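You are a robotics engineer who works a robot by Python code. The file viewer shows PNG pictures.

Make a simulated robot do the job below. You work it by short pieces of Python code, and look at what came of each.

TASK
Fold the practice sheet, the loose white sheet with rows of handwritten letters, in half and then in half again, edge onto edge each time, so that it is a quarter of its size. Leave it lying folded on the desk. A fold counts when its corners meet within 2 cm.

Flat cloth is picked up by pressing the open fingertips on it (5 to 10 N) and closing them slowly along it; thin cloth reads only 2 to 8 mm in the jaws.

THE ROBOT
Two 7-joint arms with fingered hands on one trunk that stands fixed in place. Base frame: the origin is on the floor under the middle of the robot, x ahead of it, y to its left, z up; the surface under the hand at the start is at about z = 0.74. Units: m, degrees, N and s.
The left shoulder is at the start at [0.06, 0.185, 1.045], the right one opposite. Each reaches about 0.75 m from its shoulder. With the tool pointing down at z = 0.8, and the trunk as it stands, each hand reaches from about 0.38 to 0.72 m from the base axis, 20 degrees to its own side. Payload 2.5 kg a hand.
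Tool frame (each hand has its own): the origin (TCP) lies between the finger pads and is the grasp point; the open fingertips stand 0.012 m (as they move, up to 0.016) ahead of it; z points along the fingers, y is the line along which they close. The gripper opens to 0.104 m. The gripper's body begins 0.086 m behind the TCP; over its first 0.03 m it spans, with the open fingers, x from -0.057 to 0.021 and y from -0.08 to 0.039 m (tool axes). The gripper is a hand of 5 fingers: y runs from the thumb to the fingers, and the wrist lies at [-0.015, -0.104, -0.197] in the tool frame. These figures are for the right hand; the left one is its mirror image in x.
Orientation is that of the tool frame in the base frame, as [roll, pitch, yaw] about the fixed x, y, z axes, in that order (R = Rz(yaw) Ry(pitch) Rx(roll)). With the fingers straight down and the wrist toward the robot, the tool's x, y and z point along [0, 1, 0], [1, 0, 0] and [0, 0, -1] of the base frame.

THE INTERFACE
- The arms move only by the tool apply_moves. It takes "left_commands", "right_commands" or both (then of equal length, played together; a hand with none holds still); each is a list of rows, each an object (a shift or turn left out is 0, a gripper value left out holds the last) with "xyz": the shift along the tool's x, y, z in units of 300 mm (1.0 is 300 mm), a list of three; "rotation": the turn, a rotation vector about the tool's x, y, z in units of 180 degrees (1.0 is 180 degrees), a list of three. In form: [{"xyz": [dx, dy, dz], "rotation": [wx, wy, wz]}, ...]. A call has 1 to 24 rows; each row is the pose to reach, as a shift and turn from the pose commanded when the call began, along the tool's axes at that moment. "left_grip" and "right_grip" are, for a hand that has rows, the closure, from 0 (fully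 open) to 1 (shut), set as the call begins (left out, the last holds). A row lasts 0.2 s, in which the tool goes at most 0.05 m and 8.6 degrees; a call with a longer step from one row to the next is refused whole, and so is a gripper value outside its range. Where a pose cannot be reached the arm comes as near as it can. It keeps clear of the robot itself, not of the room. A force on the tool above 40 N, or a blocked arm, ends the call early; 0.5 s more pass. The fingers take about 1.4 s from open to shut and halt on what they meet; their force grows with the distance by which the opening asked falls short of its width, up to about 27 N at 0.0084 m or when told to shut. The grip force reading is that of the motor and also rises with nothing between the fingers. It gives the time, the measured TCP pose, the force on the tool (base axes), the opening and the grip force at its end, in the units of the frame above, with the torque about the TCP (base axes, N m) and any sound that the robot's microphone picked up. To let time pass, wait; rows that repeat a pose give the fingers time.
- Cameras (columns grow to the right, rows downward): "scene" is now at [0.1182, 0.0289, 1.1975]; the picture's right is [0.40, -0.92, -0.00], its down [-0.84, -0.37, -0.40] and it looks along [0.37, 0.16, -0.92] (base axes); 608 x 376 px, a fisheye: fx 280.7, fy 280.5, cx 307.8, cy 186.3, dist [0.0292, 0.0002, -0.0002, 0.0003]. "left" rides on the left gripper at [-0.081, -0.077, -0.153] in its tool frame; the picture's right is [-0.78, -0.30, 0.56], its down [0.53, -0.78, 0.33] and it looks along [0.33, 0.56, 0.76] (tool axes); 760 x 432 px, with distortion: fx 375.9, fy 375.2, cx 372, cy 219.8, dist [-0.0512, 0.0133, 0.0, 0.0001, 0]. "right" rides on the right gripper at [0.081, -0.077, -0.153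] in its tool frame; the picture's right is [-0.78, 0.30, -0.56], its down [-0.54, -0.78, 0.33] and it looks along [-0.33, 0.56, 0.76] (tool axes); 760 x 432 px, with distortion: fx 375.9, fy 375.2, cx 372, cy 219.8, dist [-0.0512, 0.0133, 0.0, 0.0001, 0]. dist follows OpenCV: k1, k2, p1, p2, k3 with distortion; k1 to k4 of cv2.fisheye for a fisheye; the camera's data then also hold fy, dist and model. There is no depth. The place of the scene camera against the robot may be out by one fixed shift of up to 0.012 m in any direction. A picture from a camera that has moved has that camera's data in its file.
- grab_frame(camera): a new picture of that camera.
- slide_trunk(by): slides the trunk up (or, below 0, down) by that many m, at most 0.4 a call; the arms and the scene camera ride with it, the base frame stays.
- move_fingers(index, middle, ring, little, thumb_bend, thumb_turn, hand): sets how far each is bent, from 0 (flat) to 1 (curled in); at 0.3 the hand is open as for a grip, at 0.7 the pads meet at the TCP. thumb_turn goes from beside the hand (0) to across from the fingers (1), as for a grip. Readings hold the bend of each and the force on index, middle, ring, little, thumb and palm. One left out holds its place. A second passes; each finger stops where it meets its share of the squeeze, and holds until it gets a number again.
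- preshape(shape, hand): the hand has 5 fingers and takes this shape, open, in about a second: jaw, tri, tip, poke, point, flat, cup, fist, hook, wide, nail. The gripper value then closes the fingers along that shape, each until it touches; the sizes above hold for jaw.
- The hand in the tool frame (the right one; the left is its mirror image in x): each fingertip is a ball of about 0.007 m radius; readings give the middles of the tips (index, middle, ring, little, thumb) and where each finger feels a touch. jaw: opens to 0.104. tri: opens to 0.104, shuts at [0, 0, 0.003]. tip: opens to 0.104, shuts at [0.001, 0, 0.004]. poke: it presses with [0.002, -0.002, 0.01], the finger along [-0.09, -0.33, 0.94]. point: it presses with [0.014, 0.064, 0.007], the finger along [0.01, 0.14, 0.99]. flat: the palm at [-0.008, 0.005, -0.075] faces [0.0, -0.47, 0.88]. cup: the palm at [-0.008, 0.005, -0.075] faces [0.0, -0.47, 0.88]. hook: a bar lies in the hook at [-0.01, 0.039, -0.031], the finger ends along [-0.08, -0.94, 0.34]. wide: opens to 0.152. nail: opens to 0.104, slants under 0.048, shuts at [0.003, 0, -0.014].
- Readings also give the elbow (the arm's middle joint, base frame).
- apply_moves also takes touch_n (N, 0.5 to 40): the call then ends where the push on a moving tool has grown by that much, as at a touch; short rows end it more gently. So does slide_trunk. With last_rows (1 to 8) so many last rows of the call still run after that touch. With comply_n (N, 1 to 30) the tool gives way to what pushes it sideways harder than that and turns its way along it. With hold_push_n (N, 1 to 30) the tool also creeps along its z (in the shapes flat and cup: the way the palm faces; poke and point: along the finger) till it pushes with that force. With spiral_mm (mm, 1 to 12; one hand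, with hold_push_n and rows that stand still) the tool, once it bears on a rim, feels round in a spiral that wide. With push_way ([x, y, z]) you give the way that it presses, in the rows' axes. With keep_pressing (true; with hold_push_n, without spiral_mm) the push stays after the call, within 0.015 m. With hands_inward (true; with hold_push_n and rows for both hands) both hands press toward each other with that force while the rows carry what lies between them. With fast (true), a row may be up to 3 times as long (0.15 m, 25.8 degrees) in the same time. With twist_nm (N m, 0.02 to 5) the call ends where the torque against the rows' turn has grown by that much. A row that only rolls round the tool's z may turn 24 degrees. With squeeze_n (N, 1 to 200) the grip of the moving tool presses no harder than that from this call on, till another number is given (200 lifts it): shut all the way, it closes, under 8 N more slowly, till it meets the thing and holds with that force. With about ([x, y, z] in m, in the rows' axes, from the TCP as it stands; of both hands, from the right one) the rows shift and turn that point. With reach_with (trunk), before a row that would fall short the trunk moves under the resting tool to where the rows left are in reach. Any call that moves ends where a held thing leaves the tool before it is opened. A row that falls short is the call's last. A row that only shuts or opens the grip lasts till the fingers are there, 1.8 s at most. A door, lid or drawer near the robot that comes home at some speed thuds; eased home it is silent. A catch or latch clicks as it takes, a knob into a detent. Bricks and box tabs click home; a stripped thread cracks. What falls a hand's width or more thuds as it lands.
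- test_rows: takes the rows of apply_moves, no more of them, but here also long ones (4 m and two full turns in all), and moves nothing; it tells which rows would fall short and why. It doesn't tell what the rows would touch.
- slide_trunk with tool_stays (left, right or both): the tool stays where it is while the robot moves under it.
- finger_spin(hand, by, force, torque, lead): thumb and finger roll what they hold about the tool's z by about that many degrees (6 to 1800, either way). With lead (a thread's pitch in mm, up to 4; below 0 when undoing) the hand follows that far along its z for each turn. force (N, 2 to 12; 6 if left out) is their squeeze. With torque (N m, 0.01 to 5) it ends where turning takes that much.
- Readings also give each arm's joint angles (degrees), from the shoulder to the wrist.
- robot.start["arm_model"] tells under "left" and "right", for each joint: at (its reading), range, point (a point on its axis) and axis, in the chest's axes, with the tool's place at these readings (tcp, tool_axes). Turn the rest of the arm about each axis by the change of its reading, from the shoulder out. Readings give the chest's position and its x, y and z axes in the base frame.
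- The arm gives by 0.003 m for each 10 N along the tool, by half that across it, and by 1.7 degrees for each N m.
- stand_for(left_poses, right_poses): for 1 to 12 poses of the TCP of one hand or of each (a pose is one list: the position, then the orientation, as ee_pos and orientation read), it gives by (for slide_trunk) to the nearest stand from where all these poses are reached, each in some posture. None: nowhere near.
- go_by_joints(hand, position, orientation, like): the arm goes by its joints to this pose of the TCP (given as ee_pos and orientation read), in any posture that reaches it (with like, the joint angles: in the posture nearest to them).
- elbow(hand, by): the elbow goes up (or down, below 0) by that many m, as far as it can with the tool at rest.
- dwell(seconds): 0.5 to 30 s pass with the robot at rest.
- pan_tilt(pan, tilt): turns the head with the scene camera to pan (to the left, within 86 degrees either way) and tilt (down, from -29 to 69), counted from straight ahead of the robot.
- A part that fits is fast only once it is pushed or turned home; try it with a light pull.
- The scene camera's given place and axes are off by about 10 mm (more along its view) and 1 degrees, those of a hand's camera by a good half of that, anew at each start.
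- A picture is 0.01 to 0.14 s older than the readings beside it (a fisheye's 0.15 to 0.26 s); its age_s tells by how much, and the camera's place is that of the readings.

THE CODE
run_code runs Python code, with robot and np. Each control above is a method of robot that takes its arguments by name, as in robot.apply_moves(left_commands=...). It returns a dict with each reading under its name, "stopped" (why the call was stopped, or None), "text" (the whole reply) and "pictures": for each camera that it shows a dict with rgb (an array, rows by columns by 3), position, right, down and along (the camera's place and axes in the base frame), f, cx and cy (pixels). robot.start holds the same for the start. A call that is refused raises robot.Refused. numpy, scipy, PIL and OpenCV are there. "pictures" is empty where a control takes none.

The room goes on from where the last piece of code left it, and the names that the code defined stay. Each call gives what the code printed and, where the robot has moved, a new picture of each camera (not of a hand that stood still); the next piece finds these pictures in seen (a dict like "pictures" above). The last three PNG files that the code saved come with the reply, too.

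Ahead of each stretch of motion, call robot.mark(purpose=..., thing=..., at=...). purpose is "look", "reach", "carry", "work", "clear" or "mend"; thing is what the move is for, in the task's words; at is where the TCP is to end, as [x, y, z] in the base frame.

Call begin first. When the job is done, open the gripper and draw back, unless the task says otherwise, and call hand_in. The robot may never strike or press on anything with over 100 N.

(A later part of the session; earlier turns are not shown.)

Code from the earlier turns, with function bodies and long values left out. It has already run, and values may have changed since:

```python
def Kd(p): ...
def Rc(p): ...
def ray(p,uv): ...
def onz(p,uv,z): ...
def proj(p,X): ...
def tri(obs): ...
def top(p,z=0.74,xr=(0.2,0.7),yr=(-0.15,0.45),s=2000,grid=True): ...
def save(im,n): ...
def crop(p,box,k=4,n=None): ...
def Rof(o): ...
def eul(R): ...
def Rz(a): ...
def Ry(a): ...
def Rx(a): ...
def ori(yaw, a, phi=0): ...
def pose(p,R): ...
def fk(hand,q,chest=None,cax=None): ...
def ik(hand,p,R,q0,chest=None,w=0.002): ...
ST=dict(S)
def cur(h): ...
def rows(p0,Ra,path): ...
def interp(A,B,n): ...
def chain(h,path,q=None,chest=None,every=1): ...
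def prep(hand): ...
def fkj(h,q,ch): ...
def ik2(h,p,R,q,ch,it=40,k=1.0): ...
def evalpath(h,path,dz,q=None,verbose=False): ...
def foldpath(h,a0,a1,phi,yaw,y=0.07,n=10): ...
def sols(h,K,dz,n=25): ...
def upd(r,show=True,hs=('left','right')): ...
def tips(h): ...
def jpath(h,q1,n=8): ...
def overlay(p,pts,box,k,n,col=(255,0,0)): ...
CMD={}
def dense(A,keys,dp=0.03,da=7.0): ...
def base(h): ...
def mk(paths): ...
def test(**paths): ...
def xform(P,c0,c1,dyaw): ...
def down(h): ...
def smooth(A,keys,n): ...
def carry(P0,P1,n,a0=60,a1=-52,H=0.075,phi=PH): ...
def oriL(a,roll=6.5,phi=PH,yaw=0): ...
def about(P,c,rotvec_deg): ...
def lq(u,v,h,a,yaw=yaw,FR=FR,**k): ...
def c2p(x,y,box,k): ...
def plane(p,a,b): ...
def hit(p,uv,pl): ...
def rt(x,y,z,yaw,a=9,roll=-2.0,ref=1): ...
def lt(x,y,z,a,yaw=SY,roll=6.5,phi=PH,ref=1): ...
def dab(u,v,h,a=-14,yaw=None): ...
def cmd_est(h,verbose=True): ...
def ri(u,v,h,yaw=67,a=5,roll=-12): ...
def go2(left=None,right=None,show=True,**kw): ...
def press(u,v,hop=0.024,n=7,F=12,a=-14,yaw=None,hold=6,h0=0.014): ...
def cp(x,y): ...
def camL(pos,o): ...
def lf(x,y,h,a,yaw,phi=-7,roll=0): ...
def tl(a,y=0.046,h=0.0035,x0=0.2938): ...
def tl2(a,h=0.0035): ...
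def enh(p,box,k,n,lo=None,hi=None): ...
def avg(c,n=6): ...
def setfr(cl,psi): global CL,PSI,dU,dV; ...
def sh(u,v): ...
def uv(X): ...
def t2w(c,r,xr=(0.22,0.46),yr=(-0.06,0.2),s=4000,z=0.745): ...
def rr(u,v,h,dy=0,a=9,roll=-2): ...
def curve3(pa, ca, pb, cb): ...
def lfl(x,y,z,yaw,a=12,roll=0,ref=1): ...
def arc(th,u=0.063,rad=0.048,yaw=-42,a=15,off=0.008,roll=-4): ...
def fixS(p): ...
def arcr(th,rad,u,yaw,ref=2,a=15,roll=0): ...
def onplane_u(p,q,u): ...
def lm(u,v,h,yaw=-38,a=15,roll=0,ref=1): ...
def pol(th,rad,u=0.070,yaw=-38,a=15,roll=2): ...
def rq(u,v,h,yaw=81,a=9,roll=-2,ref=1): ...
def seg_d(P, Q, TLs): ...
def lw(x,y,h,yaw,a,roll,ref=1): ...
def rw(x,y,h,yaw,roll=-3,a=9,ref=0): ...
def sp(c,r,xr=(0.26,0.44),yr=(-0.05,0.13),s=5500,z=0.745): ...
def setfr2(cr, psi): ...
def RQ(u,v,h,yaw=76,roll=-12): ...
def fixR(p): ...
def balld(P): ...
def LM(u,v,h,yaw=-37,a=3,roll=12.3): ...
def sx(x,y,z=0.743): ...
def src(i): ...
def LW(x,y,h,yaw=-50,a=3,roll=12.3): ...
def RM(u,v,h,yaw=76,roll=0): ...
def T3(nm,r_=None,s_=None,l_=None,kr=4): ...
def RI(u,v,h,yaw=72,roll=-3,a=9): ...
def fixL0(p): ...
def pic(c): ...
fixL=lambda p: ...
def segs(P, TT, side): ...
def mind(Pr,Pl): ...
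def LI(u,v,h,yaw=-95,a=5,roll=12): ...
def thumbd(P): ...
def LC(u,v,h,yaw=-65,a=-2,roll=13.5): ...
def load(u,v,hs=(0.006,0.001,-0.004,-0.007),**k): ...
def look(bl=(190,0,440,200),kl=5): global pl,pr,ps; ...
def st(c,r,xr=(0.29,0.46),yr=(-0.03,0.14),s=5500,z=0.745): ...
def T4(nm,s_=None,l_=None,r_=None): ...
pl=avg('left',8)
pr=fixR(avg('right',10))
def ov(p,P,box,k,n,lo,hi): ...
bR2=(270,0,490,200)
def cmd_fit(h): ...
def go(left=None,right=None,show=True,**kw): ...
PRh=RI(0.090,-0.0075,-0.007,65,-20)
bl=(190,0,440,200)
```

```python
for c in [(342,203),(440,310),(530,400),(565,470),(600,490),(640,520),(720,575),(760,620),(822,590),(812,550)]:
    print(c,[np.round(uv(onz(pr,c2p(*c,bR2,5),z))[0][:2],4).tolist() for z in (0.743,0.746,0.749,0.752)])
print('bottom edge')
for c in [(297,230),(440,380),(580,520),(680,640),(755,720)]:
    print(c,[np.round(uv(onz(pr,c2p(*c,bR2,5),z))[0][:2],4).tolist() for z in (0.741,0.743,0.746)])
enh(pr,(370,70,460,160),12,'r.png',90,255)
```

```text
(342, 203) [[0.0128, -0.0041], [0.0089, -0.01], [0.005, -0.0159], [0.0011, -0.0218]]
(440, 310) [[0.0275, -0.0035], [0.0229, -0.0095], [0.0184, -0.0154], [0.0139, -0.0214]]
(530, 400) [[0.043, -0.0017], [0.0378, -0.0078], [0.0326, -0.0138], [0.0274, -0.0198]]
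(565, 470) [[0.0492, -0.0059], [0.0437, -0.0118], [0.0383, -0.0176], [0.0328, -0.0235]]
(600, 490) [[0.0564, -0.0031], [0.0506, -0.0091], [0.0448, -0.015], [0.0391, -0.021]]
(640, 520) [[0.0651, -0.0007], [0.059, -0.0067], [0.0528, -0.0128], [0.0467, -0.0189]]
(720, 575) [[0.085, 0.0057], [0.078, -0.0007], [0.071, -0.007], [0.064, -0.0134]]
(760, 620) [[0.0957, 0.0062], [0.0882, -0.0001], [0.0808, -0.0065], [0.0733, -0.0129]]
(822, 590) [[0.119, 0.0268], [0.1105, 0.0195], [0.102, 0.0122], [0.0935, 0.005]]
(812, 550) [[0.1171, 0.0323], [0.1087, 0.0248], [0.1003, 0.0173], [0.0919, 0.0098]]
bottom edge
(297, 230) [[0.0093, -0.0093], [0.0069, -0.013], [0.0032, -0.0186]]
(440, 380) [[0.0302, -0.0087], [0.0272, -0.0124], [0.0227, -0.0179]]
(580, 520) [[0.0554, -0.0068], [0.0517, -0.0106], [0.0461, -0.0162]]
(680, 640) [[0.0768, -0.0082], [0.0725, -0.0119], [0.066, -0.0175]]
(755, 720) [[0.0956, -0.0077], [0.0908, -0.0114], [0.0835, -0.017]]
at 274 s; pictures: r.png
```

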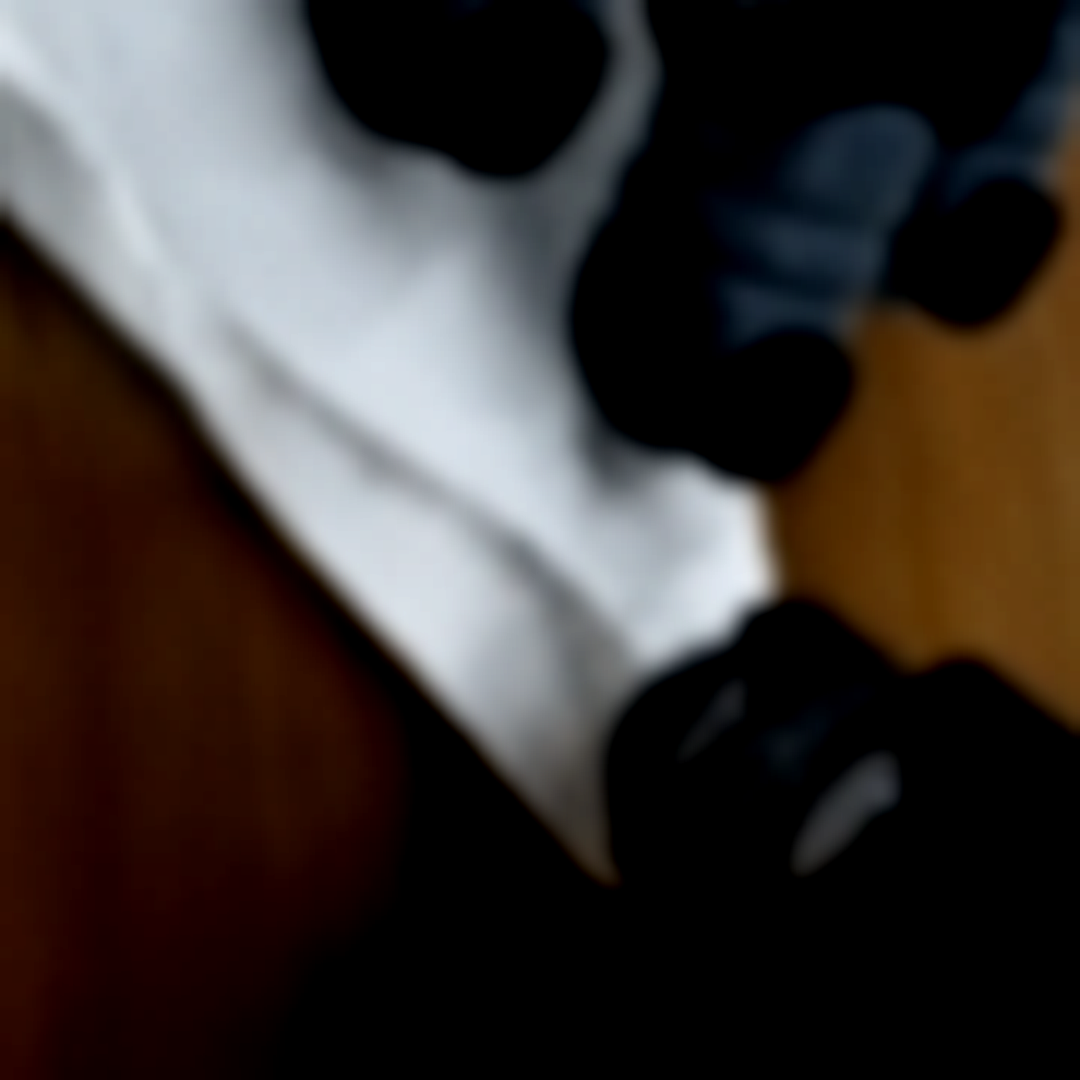

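```python
PL1=LC(0.064,0.0275,-0.003,-71)
Lp=[LC(0.0635,0.0245,-0.003,-71),PL1]+[PL1]*5
Rp=[PRh,PRh,RI(0.092,-0.0075,0.000,65,-19),RI(0.093,-0.009,0.010,65,-17),RI(0.088,-0.012,0.022,66,-14),RI(0.080,-0.012,0.032,67,-12),RI(0.076,-0.011,0.036,68,-10)]
print([mind(r,l) for r,l in zip(Rp,Lp)])
print(test(left=Lp,right=Rp))
robot.mark(purpose='work',thing='practice sheet',at=[float(x) for x in Rp[-1][0]])
go2(left=Lp,right=Rp)
look((190,0,440,200))
```

```text
[(0.0304, 0, 1), (0.0334, 0, 1), (0.0334, 0, 1), (0.0372, 0, 1), (0.0453, 0, 1), (0.0525, 0, 1), (0.0538, 1, 1)]
every row is in reach
left fingertips at the last pose, as now bent (base frame): [[0.384, 0.045, 0.739], [0.41, 0.044, 0.739], [0.424, 0.058, 0.746], [0.434, 0.084, 0.765], [0.234, 0.141, 0.782]]
right fingertips at the last pose, as now bent (base frame): [[0.397, 0.009, 0.781], [0.418, 0.01, 0.778], [0.433, -0.006, 0.785], [0.443, -0.034, 0.8], [0.243, -0.088, 0.806]]
None
stopped: stopped in row 7 (right hand): the held thing left the tool; the commanded pose is now the measured one t 275.9 chest [0.0022, -0.0007, 1.1681]
left [0.3686, 0.138, 0.7237] [179.8, -14.0, 19.9] F [0.2, -0.1, 2.9] w 0.1676 g 0.0 ff [0.0, 0.0, 0.1, 0.0, 0.0, 0.1] q [21.4, 54.5, -60.7, 105.9, 51.5, -32.2, -29.6]
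right [0.3892, -0.0836, 0.7307] [171.8, 15.0, 156.3] F [0.2, 0.7, 0.6] w 0.1651 g 0.1 ff [0.0, 0.0, 0.0, 0.0, 0.0, 0.1] q [6.2, 37.7, -38.2, 103.8, -131.6, 39.2, 138.2]
stopped: None t 277.1 chest [0.0018, -0.0008, 1.1682]
left [0.3678, 0.1408, 0.7229] [-179.9, -13.3, 19.6] F [0.6, 0.0, 7.6] w 0.1683 g 0.1 ff [0.0, 0.0, 0.0, 0.0, 0.0, 0.0] q [22.0, 54.5, -61.1, 105.4, 52.9, -32.6, -30.7]
right [0.3756, -0.0832, 0.744] [171.8, 10.1, 158.3] F [-0.1, 0.1, 0.2] w 0.1651 g 0.0 ff [0.0, 0.1, 0.0, 0.1, 0.0, 0.0] q [8.2, 40.1, -38.3, 105.8, -123.8, 43.4, 137.4]
R [[0.0759, -0.0132, 0.033], [0.1005, -0.0093, 0.0363]] [-0.1, 0.1, 0.2]
L [[0.067, 0.0239, 0.0078], [0.0939, 0.0243, 0.0092], [0.1068, 0.0409, 0.0134]] [0.6, 0.0, 7.6]
at 277 s; pictures: scene, right, left, r.png, s.png, l.png
```

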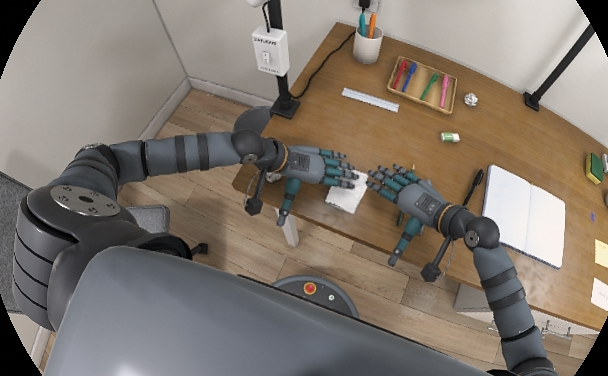

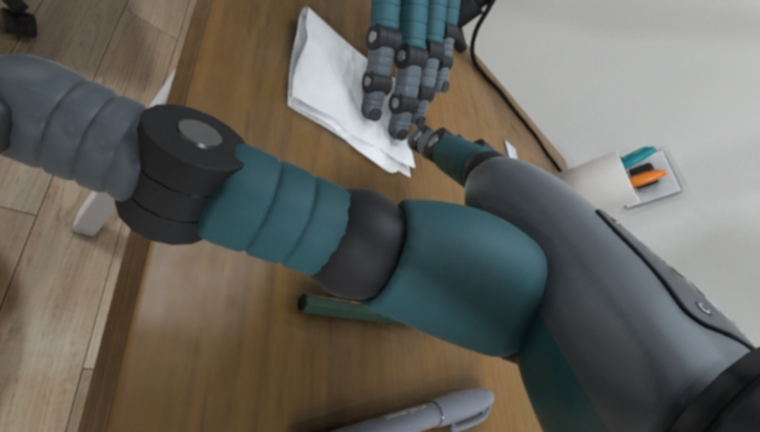

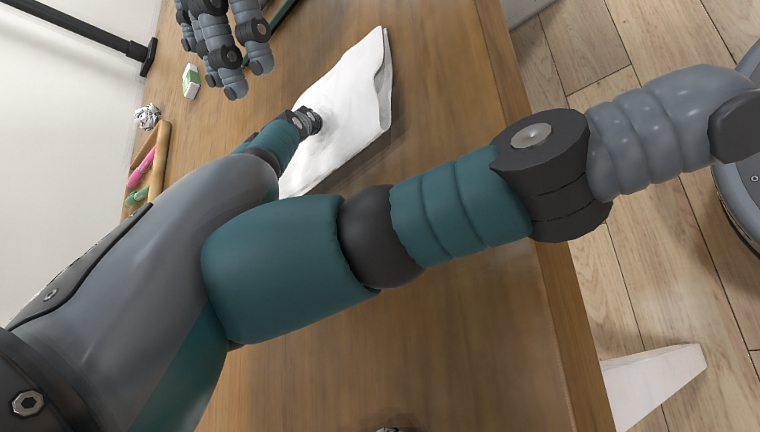

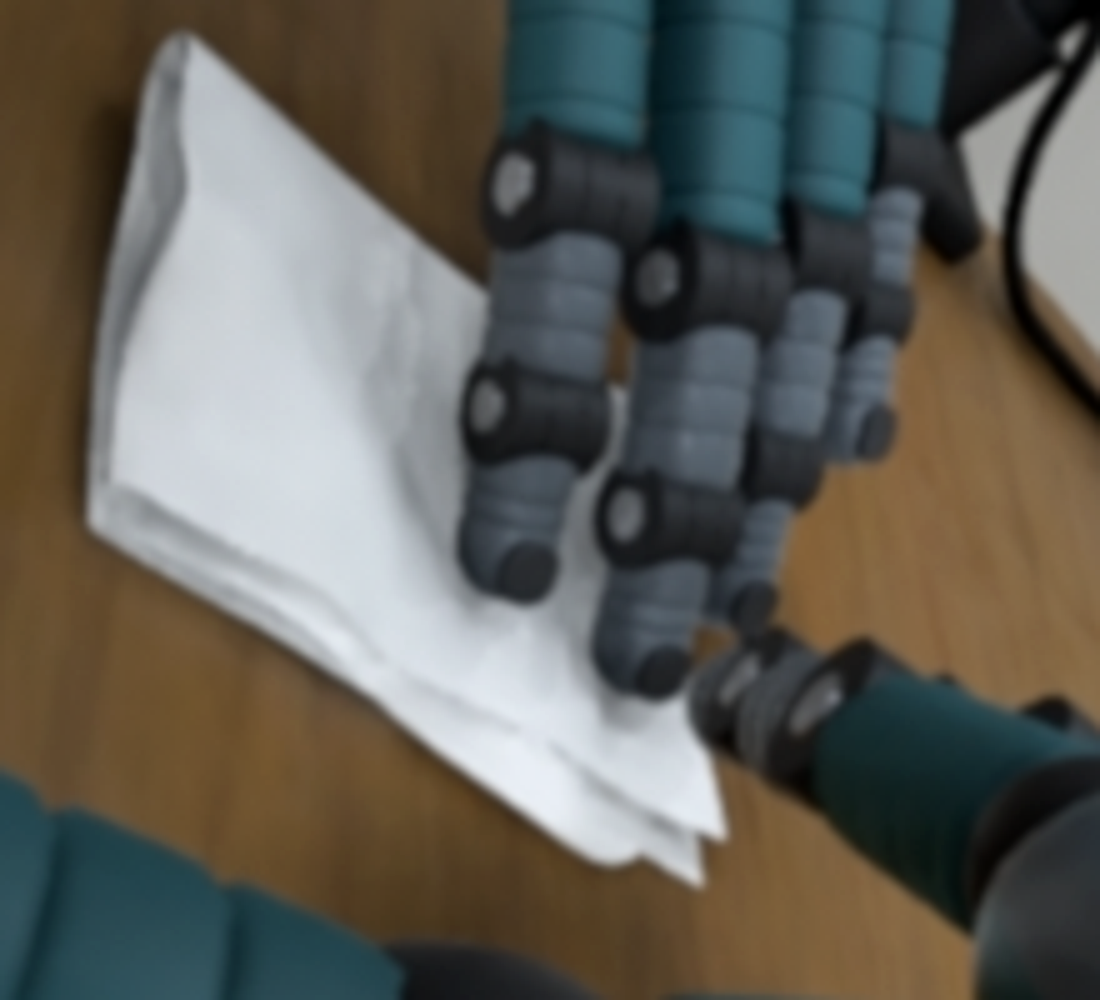

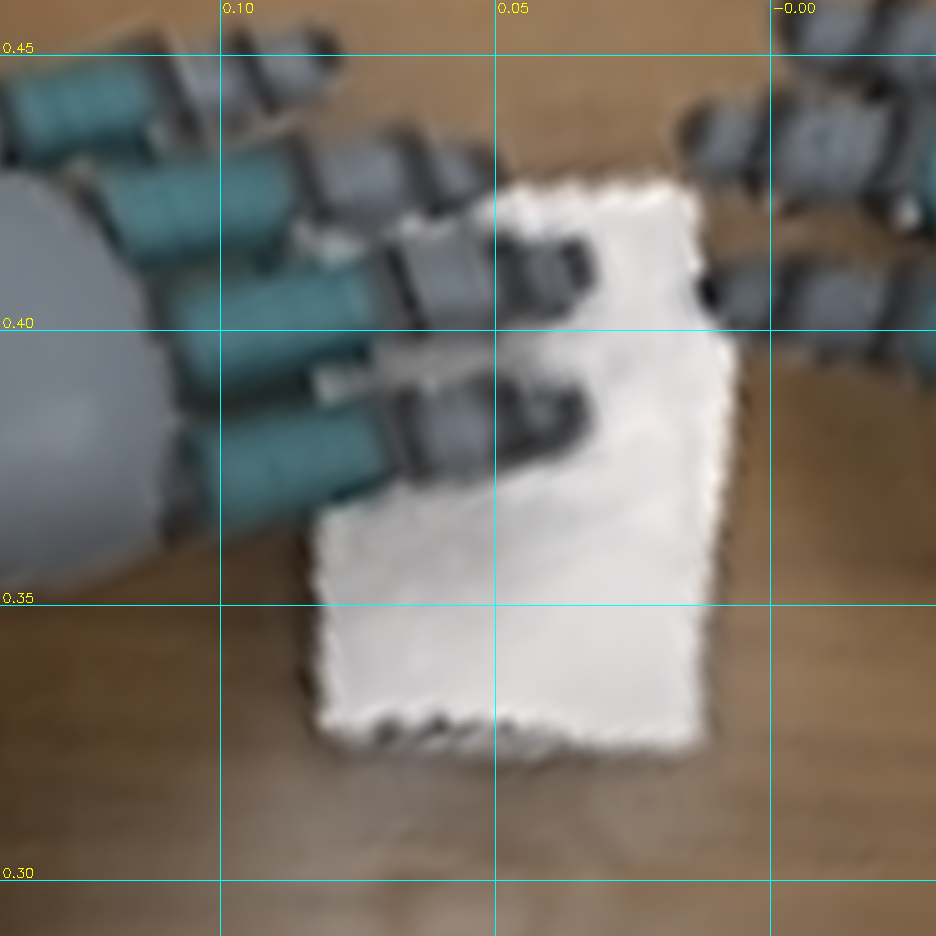

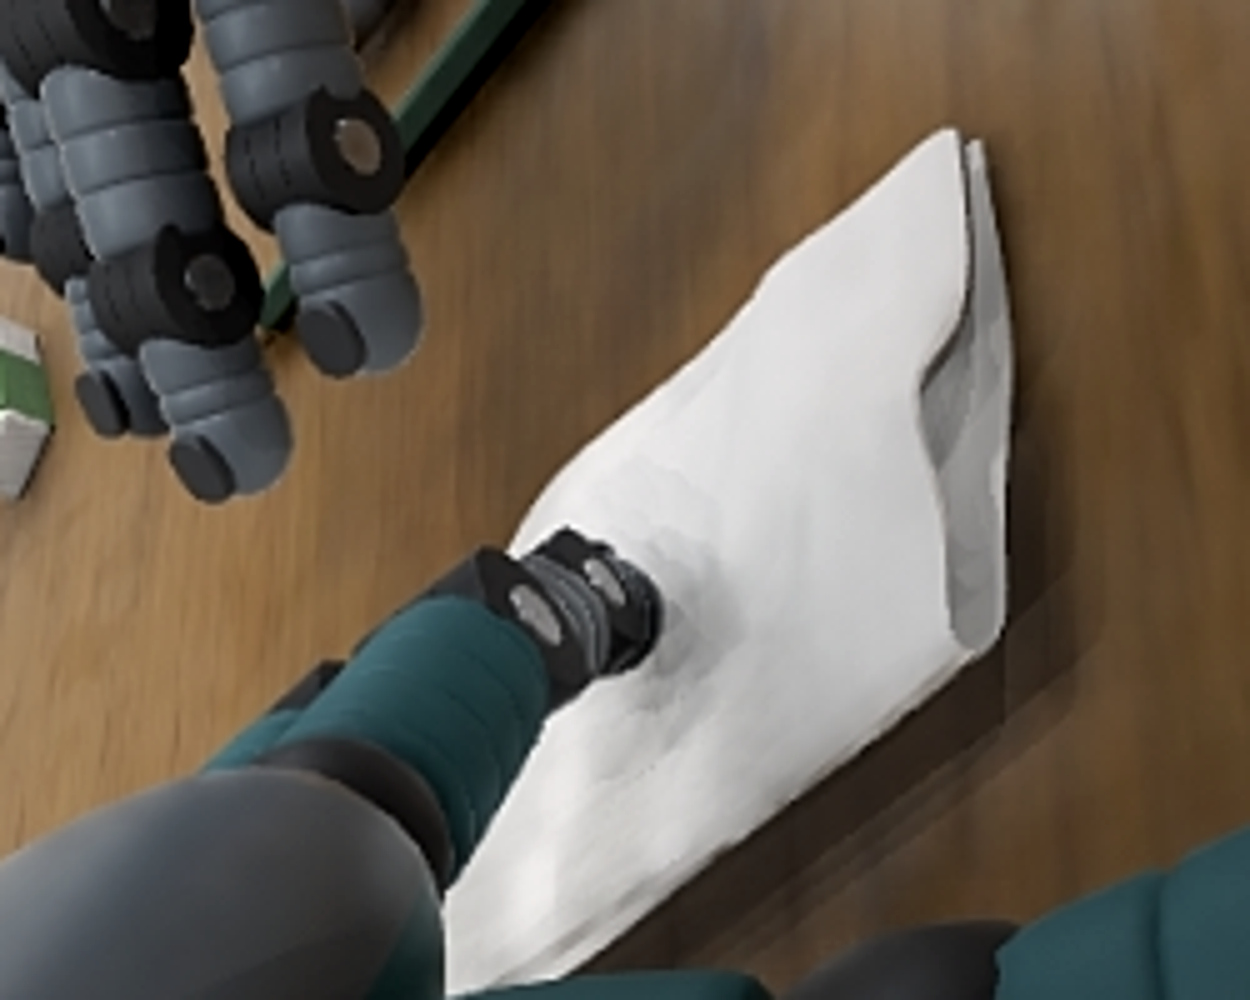

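```python
T4('spine apex',s_=(320,718),l_=(965,652),r_=(185,35))
T4('CL',l_=(952,128),r_=(110,483))
T4('CR',s_=(700,742),l_=(980,142),r_=(90,522))
T4('LL',s_=(690,188),r_=(725,838))
T4('LR',s_=(698,192),r_=(703,885))
for nm,c in [('LL',(725,838)),('LR',(703,885)),('UL',(640,856)),('UL2',(610,864)),('e1',(550,748)),('e2',(640,810))]:
    print(nm,[np.round(uv(onz(pr,c2p(*c,bR2,5),z))[0][:2],4).tolist() for z in (0.742,0.745,0.748,0.751,0.754)])
for c in [(965,652),(850,755),(720,855),(580,965)]:
    print('fold l',c,[np.round(uv(onz(pl,c2p(*c,bl,5),z))[0][:2],4).tolist() for z in (0.745,0.75,0.755,0.76)])
for c in [(185,35),(300,145),(480,290),(620,385)]:
    print('fold r',c,[np.round(uv(onz(pr,c2p(*c,bR2,5),z))[0][:2],4).tolist() for z in (0.75,0.755,0.76,0.765)])
enh(pr,(350,120,440,190),12,'r.png',120,255)
```

```text
spine apex [0.0066 0.0609 0.0141] [array([-0.1,  0.2]), array([-3.2,  0.7]), array([-1.6,  0.2])]
CL [ 0.0089 -0.0064  0.0062] [array([ 0.2, -0.1]), array([0.2, 0. ])]
CR [ 0.0095 -0.0078  0.0017] [array([0.2, 0. ]), array([-0. ,  0.6]), array([-0.3, -0.6])]
LL [ 0.1067 -0.003   0.0111] [array([ 0.5, -0.3]), array([-1.5, -1. ])]
LR [ 0.1105 -0.0048  0.0037] [array([ 0.6, -0.4]), array([-2. , -1.4])]
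LL [[0.1221, 0.0091], [0.1176, 0.0052], [0.1131, 0.0012], [0.1085, -0.0028], [0.104, -0.0068]]
LR [[0.1152, -0.0028], [0.1109, -0.0065], [0.1065, -0.0102], [0.1021, -0.0139], [0.0978, -0.0176]]
UL [[0.1009, -0.0051], [0.0968, -0.0087], [0.0928, -0.0124], [0.0888, -0.016], [0.0848, -0.0196]]
UL2 [[0.0941, -0.0099], [0.0902, -0.0134], [0.0863, -0.0169], [0.0825, -0.0205], [0.0786, -0.024]]
e1 [[0.0829, 0.0034], [0.0793, -0.0004], [0.0757, -0.0043], [0.0721, -0.0081], [0.0685, -0.0119]]
e2 [[0.1017, 0.0033], [0.0977, -0.0006], [0.0936, -0.0044], [0.0896, -0.0082], [0.0855, -0.0121]]
fold l (965, 652) [[0.0132, 0.0533], [0.0085, 0.0578], [0.0038, 0.0624], [-0.0009, 0.0669]]
fold l (850, 755) [[0.0292, 0.0567], [0.0238, 0.0611], [0.0183, 0.0654], [0.0129, 0.0698]]
fold l (720, 855) [[0.0495, 0.0591], [0.0431, 0.0634], [0.0368, 0.0676], [0.0304, 0.0719]]
fold l (580, 965) [[0.0749, 0.0624], [0.0674, 0.0665], [0.0598, 0.0706], [0.0522, 0.0747]]
fold r (185, 35) [[0.0105, 0.0702], [0.0071, 0.0606], [0.0038, 0.0509], [0.0004, 0.0413]]
fold r (300, 145) [[0.0296, 0.0681], [0.0254, 0.0585], [0.0213, 0.0489], [0.0171, 0.0394]]
fold r (480, 290) [[0.0635, 0.0704], [0.0579, 0.0608], [0.0523, 0.0511], [0.0467, 0.0414]]
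fold r (620, 385) [[0.0949, 0.0771], [0.088, 0.0671], [0.0811, 0.0572], [0.0742, 0.0472]]
at 277 s; pictures: r.png
```

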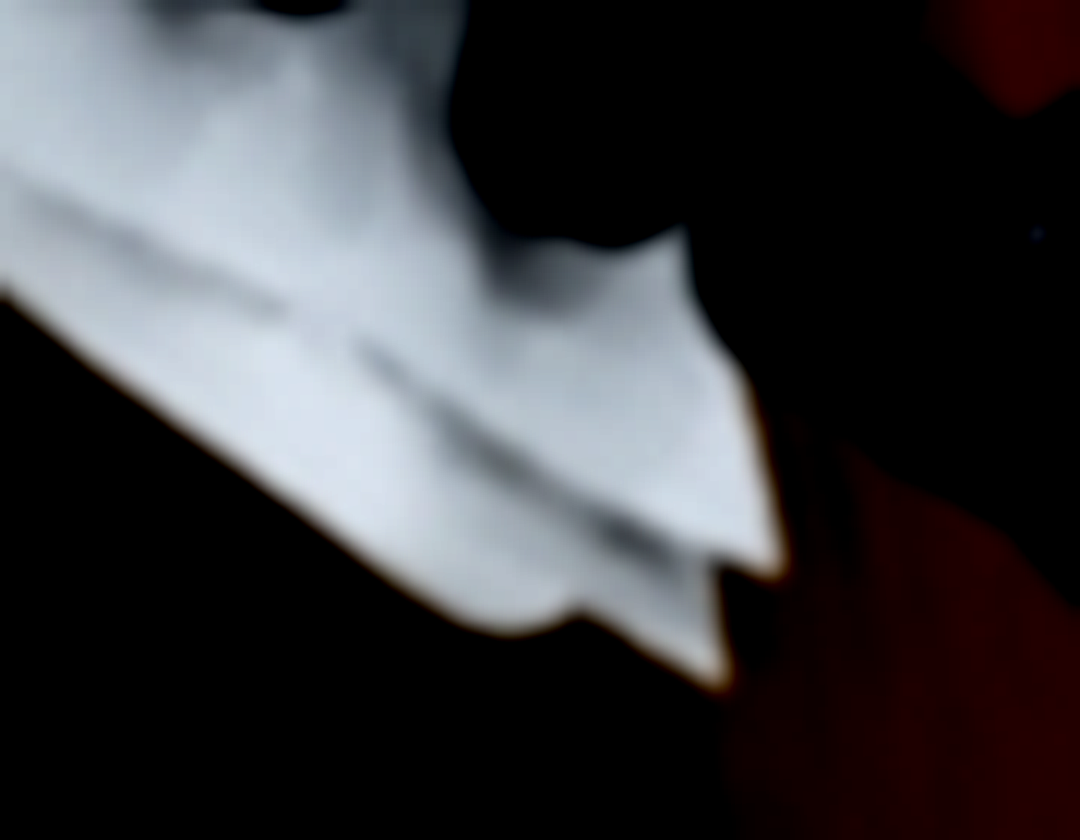

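```python
PRh=RI(0.076,0.0005,-0.006,64,-7)
Rp=[RI(0.077,-0.003,0.028,66,-9),RI(0.078,0.003,0.018,64,-7),RI(0.078,0.004,0.010,64,-7),RI(0.0775,0.003,0.004,64,-7),RI(0.077,0.0015,-0.002,64,-7),PRh,PRh]
Lp=[PL1]*len(Rp)
print([mind(r,l) for r,l in zip(Rp,Lp)])
robot.mark(purpose='work',thing='practice sheet',at=[float(x) for x in Rp[-1][0]])
go2(left=Lp,right=Rp)
look((190,0,440,200))
```

```text
[(0.0435, 1, 1), (0.0331, 1, 1), (0.0275, 1, 1), (0.0253, 1, 1), (0.0249, 1, 1), (0.0252, 1, 1), (0.0252, 1, 1)]
stopped: None t 278.6 chest [0.0007, -0.0006, 1.1682]
left [0.3675, 0.1409, 0.7228] [-179.8, -13.3, 19.6] F [1.0, 0.3, 6.7] w 0.1684 g 0.0 ff [0.0, 0.0, 0.0, 0.1, 0.0, 0.1] q [22.0, 54.4, -61.1, 105.2, 52.9, -32.6, -30.7]
right [0.3707, -0.0665, 0.7086] [169.7, 7.3, 154.0] F [-1.6, -1.7, 8.1] w 0.1665 g 0.0 ff [0.1, 0.0, 0.1, 0.0, 0.0, 0.0] q [5.7, 34.9, -39.1, 98.5, -124.7, 37.6, 136.2]
R [[0.0796, 0.0019, 0.0067], [0.1036, 0.0045, 0.0072]] [-1.6, -1.7, 8.1]
L [[0.0668, 0.0239, 0.0075], [0.0936, 0.0244, 0.0089], [0.1066, 0.041, 0.0131]] [1.0, 0.3, 6.7]
at 279 s; pictures: scene, right, r.png, s.png, l.png
```

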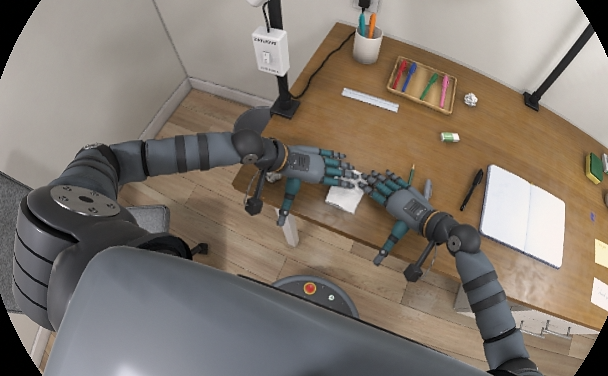

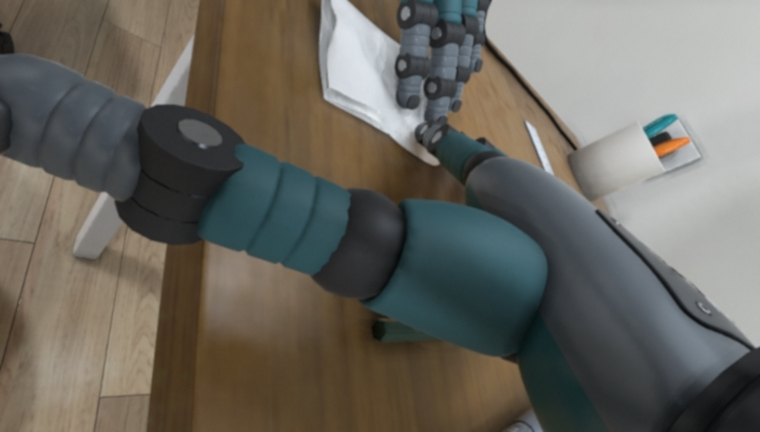

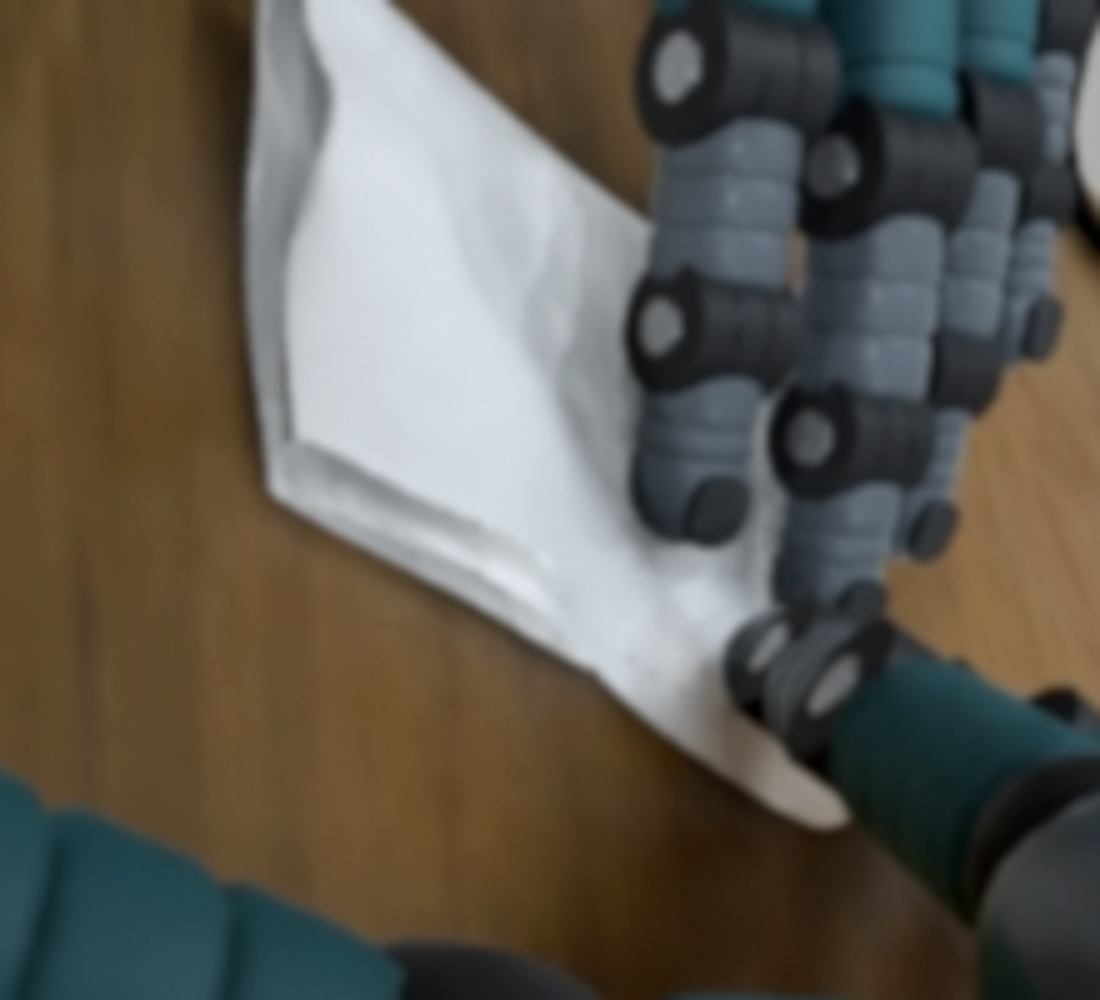

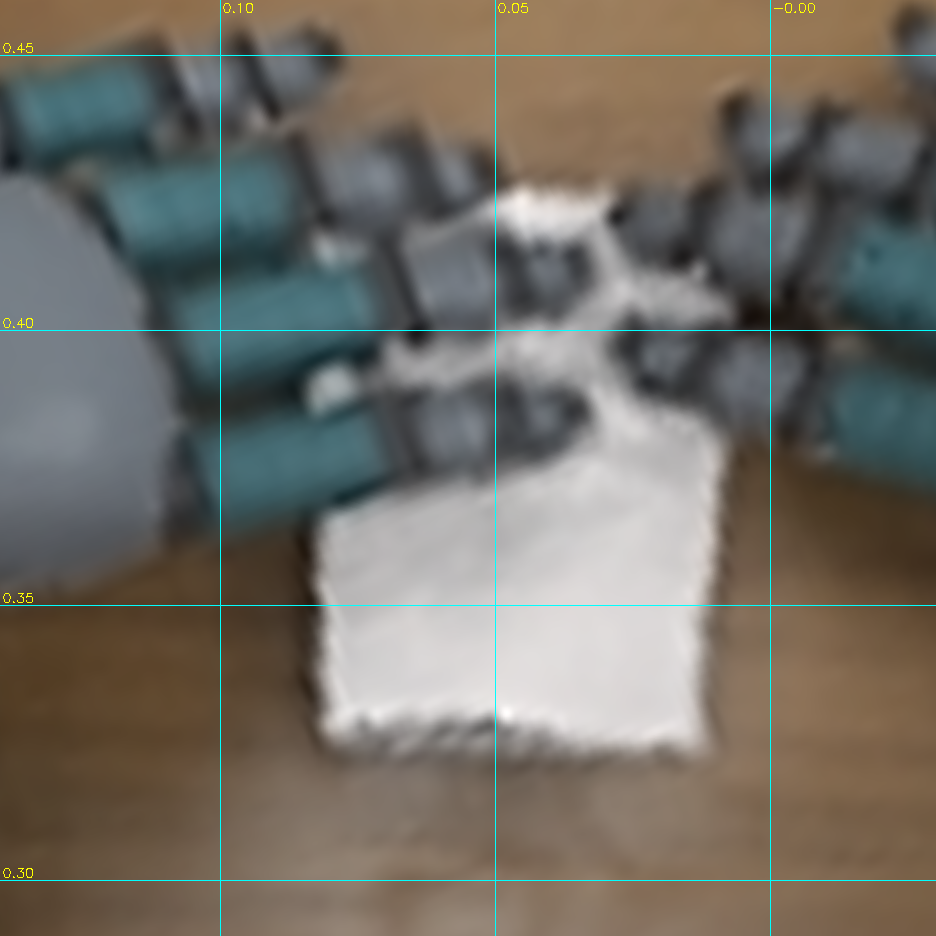

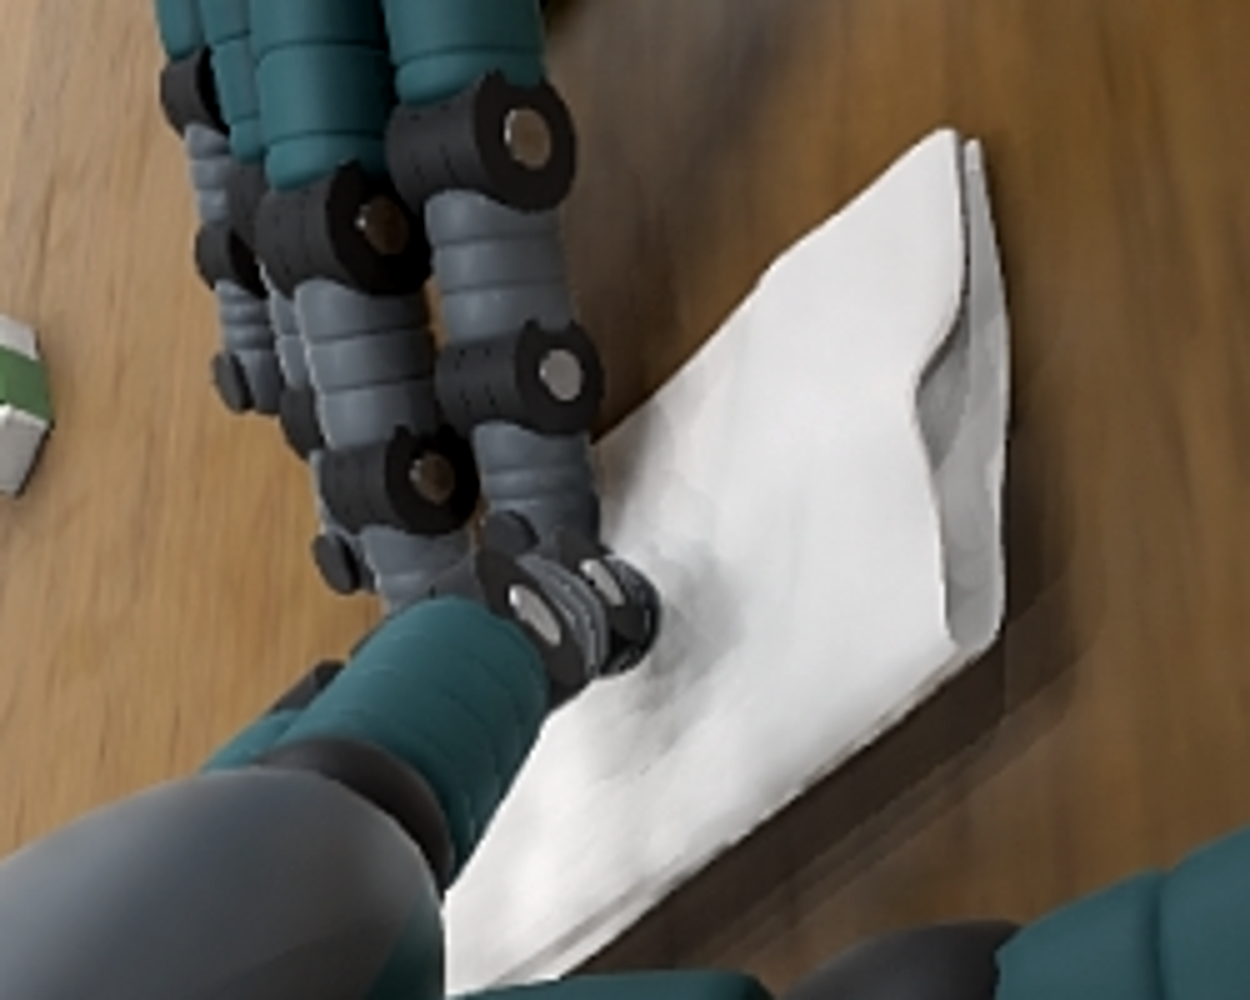

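```python
u0,v0=0.068,0.0635
Lp=[LC(0.066,0.0255,0.004,-71),LC(0.067,0.026,0.014,-71),LC(0.067,0.034,0.026,-70),LC(0.067,0.048,0.033,-68),LC(0.0675,0.060,0.030,-66),LC(u0,v0,0.020,-66),LC(u0,v0,0.012,-66)]+load(u0-0.002,v0,hs=(0.006,0.001,-0.004,-0.008,-0.008),yaw=-66)
Rp=[PRh]*len(Lp)
print([(balld(l),thumbd(l)) for l in Lp[4::2]])
print(test(left=Lp,right=Rp))
robot.mark(purpose='work',thing='practice sheet',at=[float(x) for x in Lp[-1][0]])
go2(left=Lp,right=Rp)
look((190,0,440,200))
```

```text
[(np.float64(0.111), np.float64(0.094)), (np.float64(0.096), np.float64(0.078)), (np.float64(0.085), np.float64(0.068)), (np.float64(0.078), np.float64(0.059))]
every row is in reach
left fingertips at the last pose, as now bent (base frame): [[0.389, 0.087, 0.735], [0.415, 0.089, 0.736], [0.429, 0.106, 0.741], [0.437, 0.133, 0.76], [0.232, 0.173, 0.777]]
right fingertips at the last pose, as now bent (base frame): [[0.395, 0.02, 0.737], [0.419, 0.021, 0.737], [0.433, 0.002, 0.74], [0.442, -0.027, 0.754], [0.239, -0.067, 0.768]]
None
stopped: stopped in row 5 (left hand): the held thing left the tool; the commanded pose is now the measured one t 279.9 chest [0.0028, 0.0003, 1.1679]
left [0.3686, 0.1465, 0.7452] [-178.1, -13.0, 19.7] F [-0.7, 0.1, -0.1] w 0.1673 g 0.0 ff [0.0, 0.0, 0.1, 0.0, 0.0, 0.1] q [23.3, 57.1, -59.4, 110.4, 52.4, -37.8, -27.0]
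right [0.3708, -0.0654, 0.7101] [168.9, 7.0, 153.9] F [-0.3, 0.5, 2.8] w 0.1662 g 0.2 ff [0.1, 0.0, 0.0, 0.0, 0.1, 0.0] q [5.3, 35.2, -38.9, 98.7, -123.5, 36.8, 135.4]
stopped: None t 282.1 chest [-0.0007, -0.0004, 1.1683]
left [0.3636, 0.1811, 0.7207] [179.4, -13.2, 24.2] F [-1.8, 0.1, 10.1] w 0.1685 g 0.1 ff [0.1, 0.0, 0.0, 0.0, 0.0, 0.1] q [19.5, 60.6, -60.5, 104.5, 57.4, -26.2, -31.7]
right [0.3689, -0.0652, 0.7088] [169.3, 7.4, 153.8] F [0.8, 0.0, 8.2] w 0.1673 g 0.1 ff [0.1, 0.0, 0.1, 0.0, 0.0, 0.0] q [5.1, 34.8, -38.9, 98.3, -124.4, 36.8, 135.7]
R [[0.0786, 0.0038, 0.0088], [0.1028, 0.0049, 0.0098]] [0.8, 0.0, 8.2]
L [[0.0677, 0.0647, 0.0072], [0.094, 0.0652, 0.0086], [0.1073, 0.0863, 0.0123]] [-1.8, 0.1, 10.1]
at 282 s; pictures: scene, left, r.png, s.png, l.png
```

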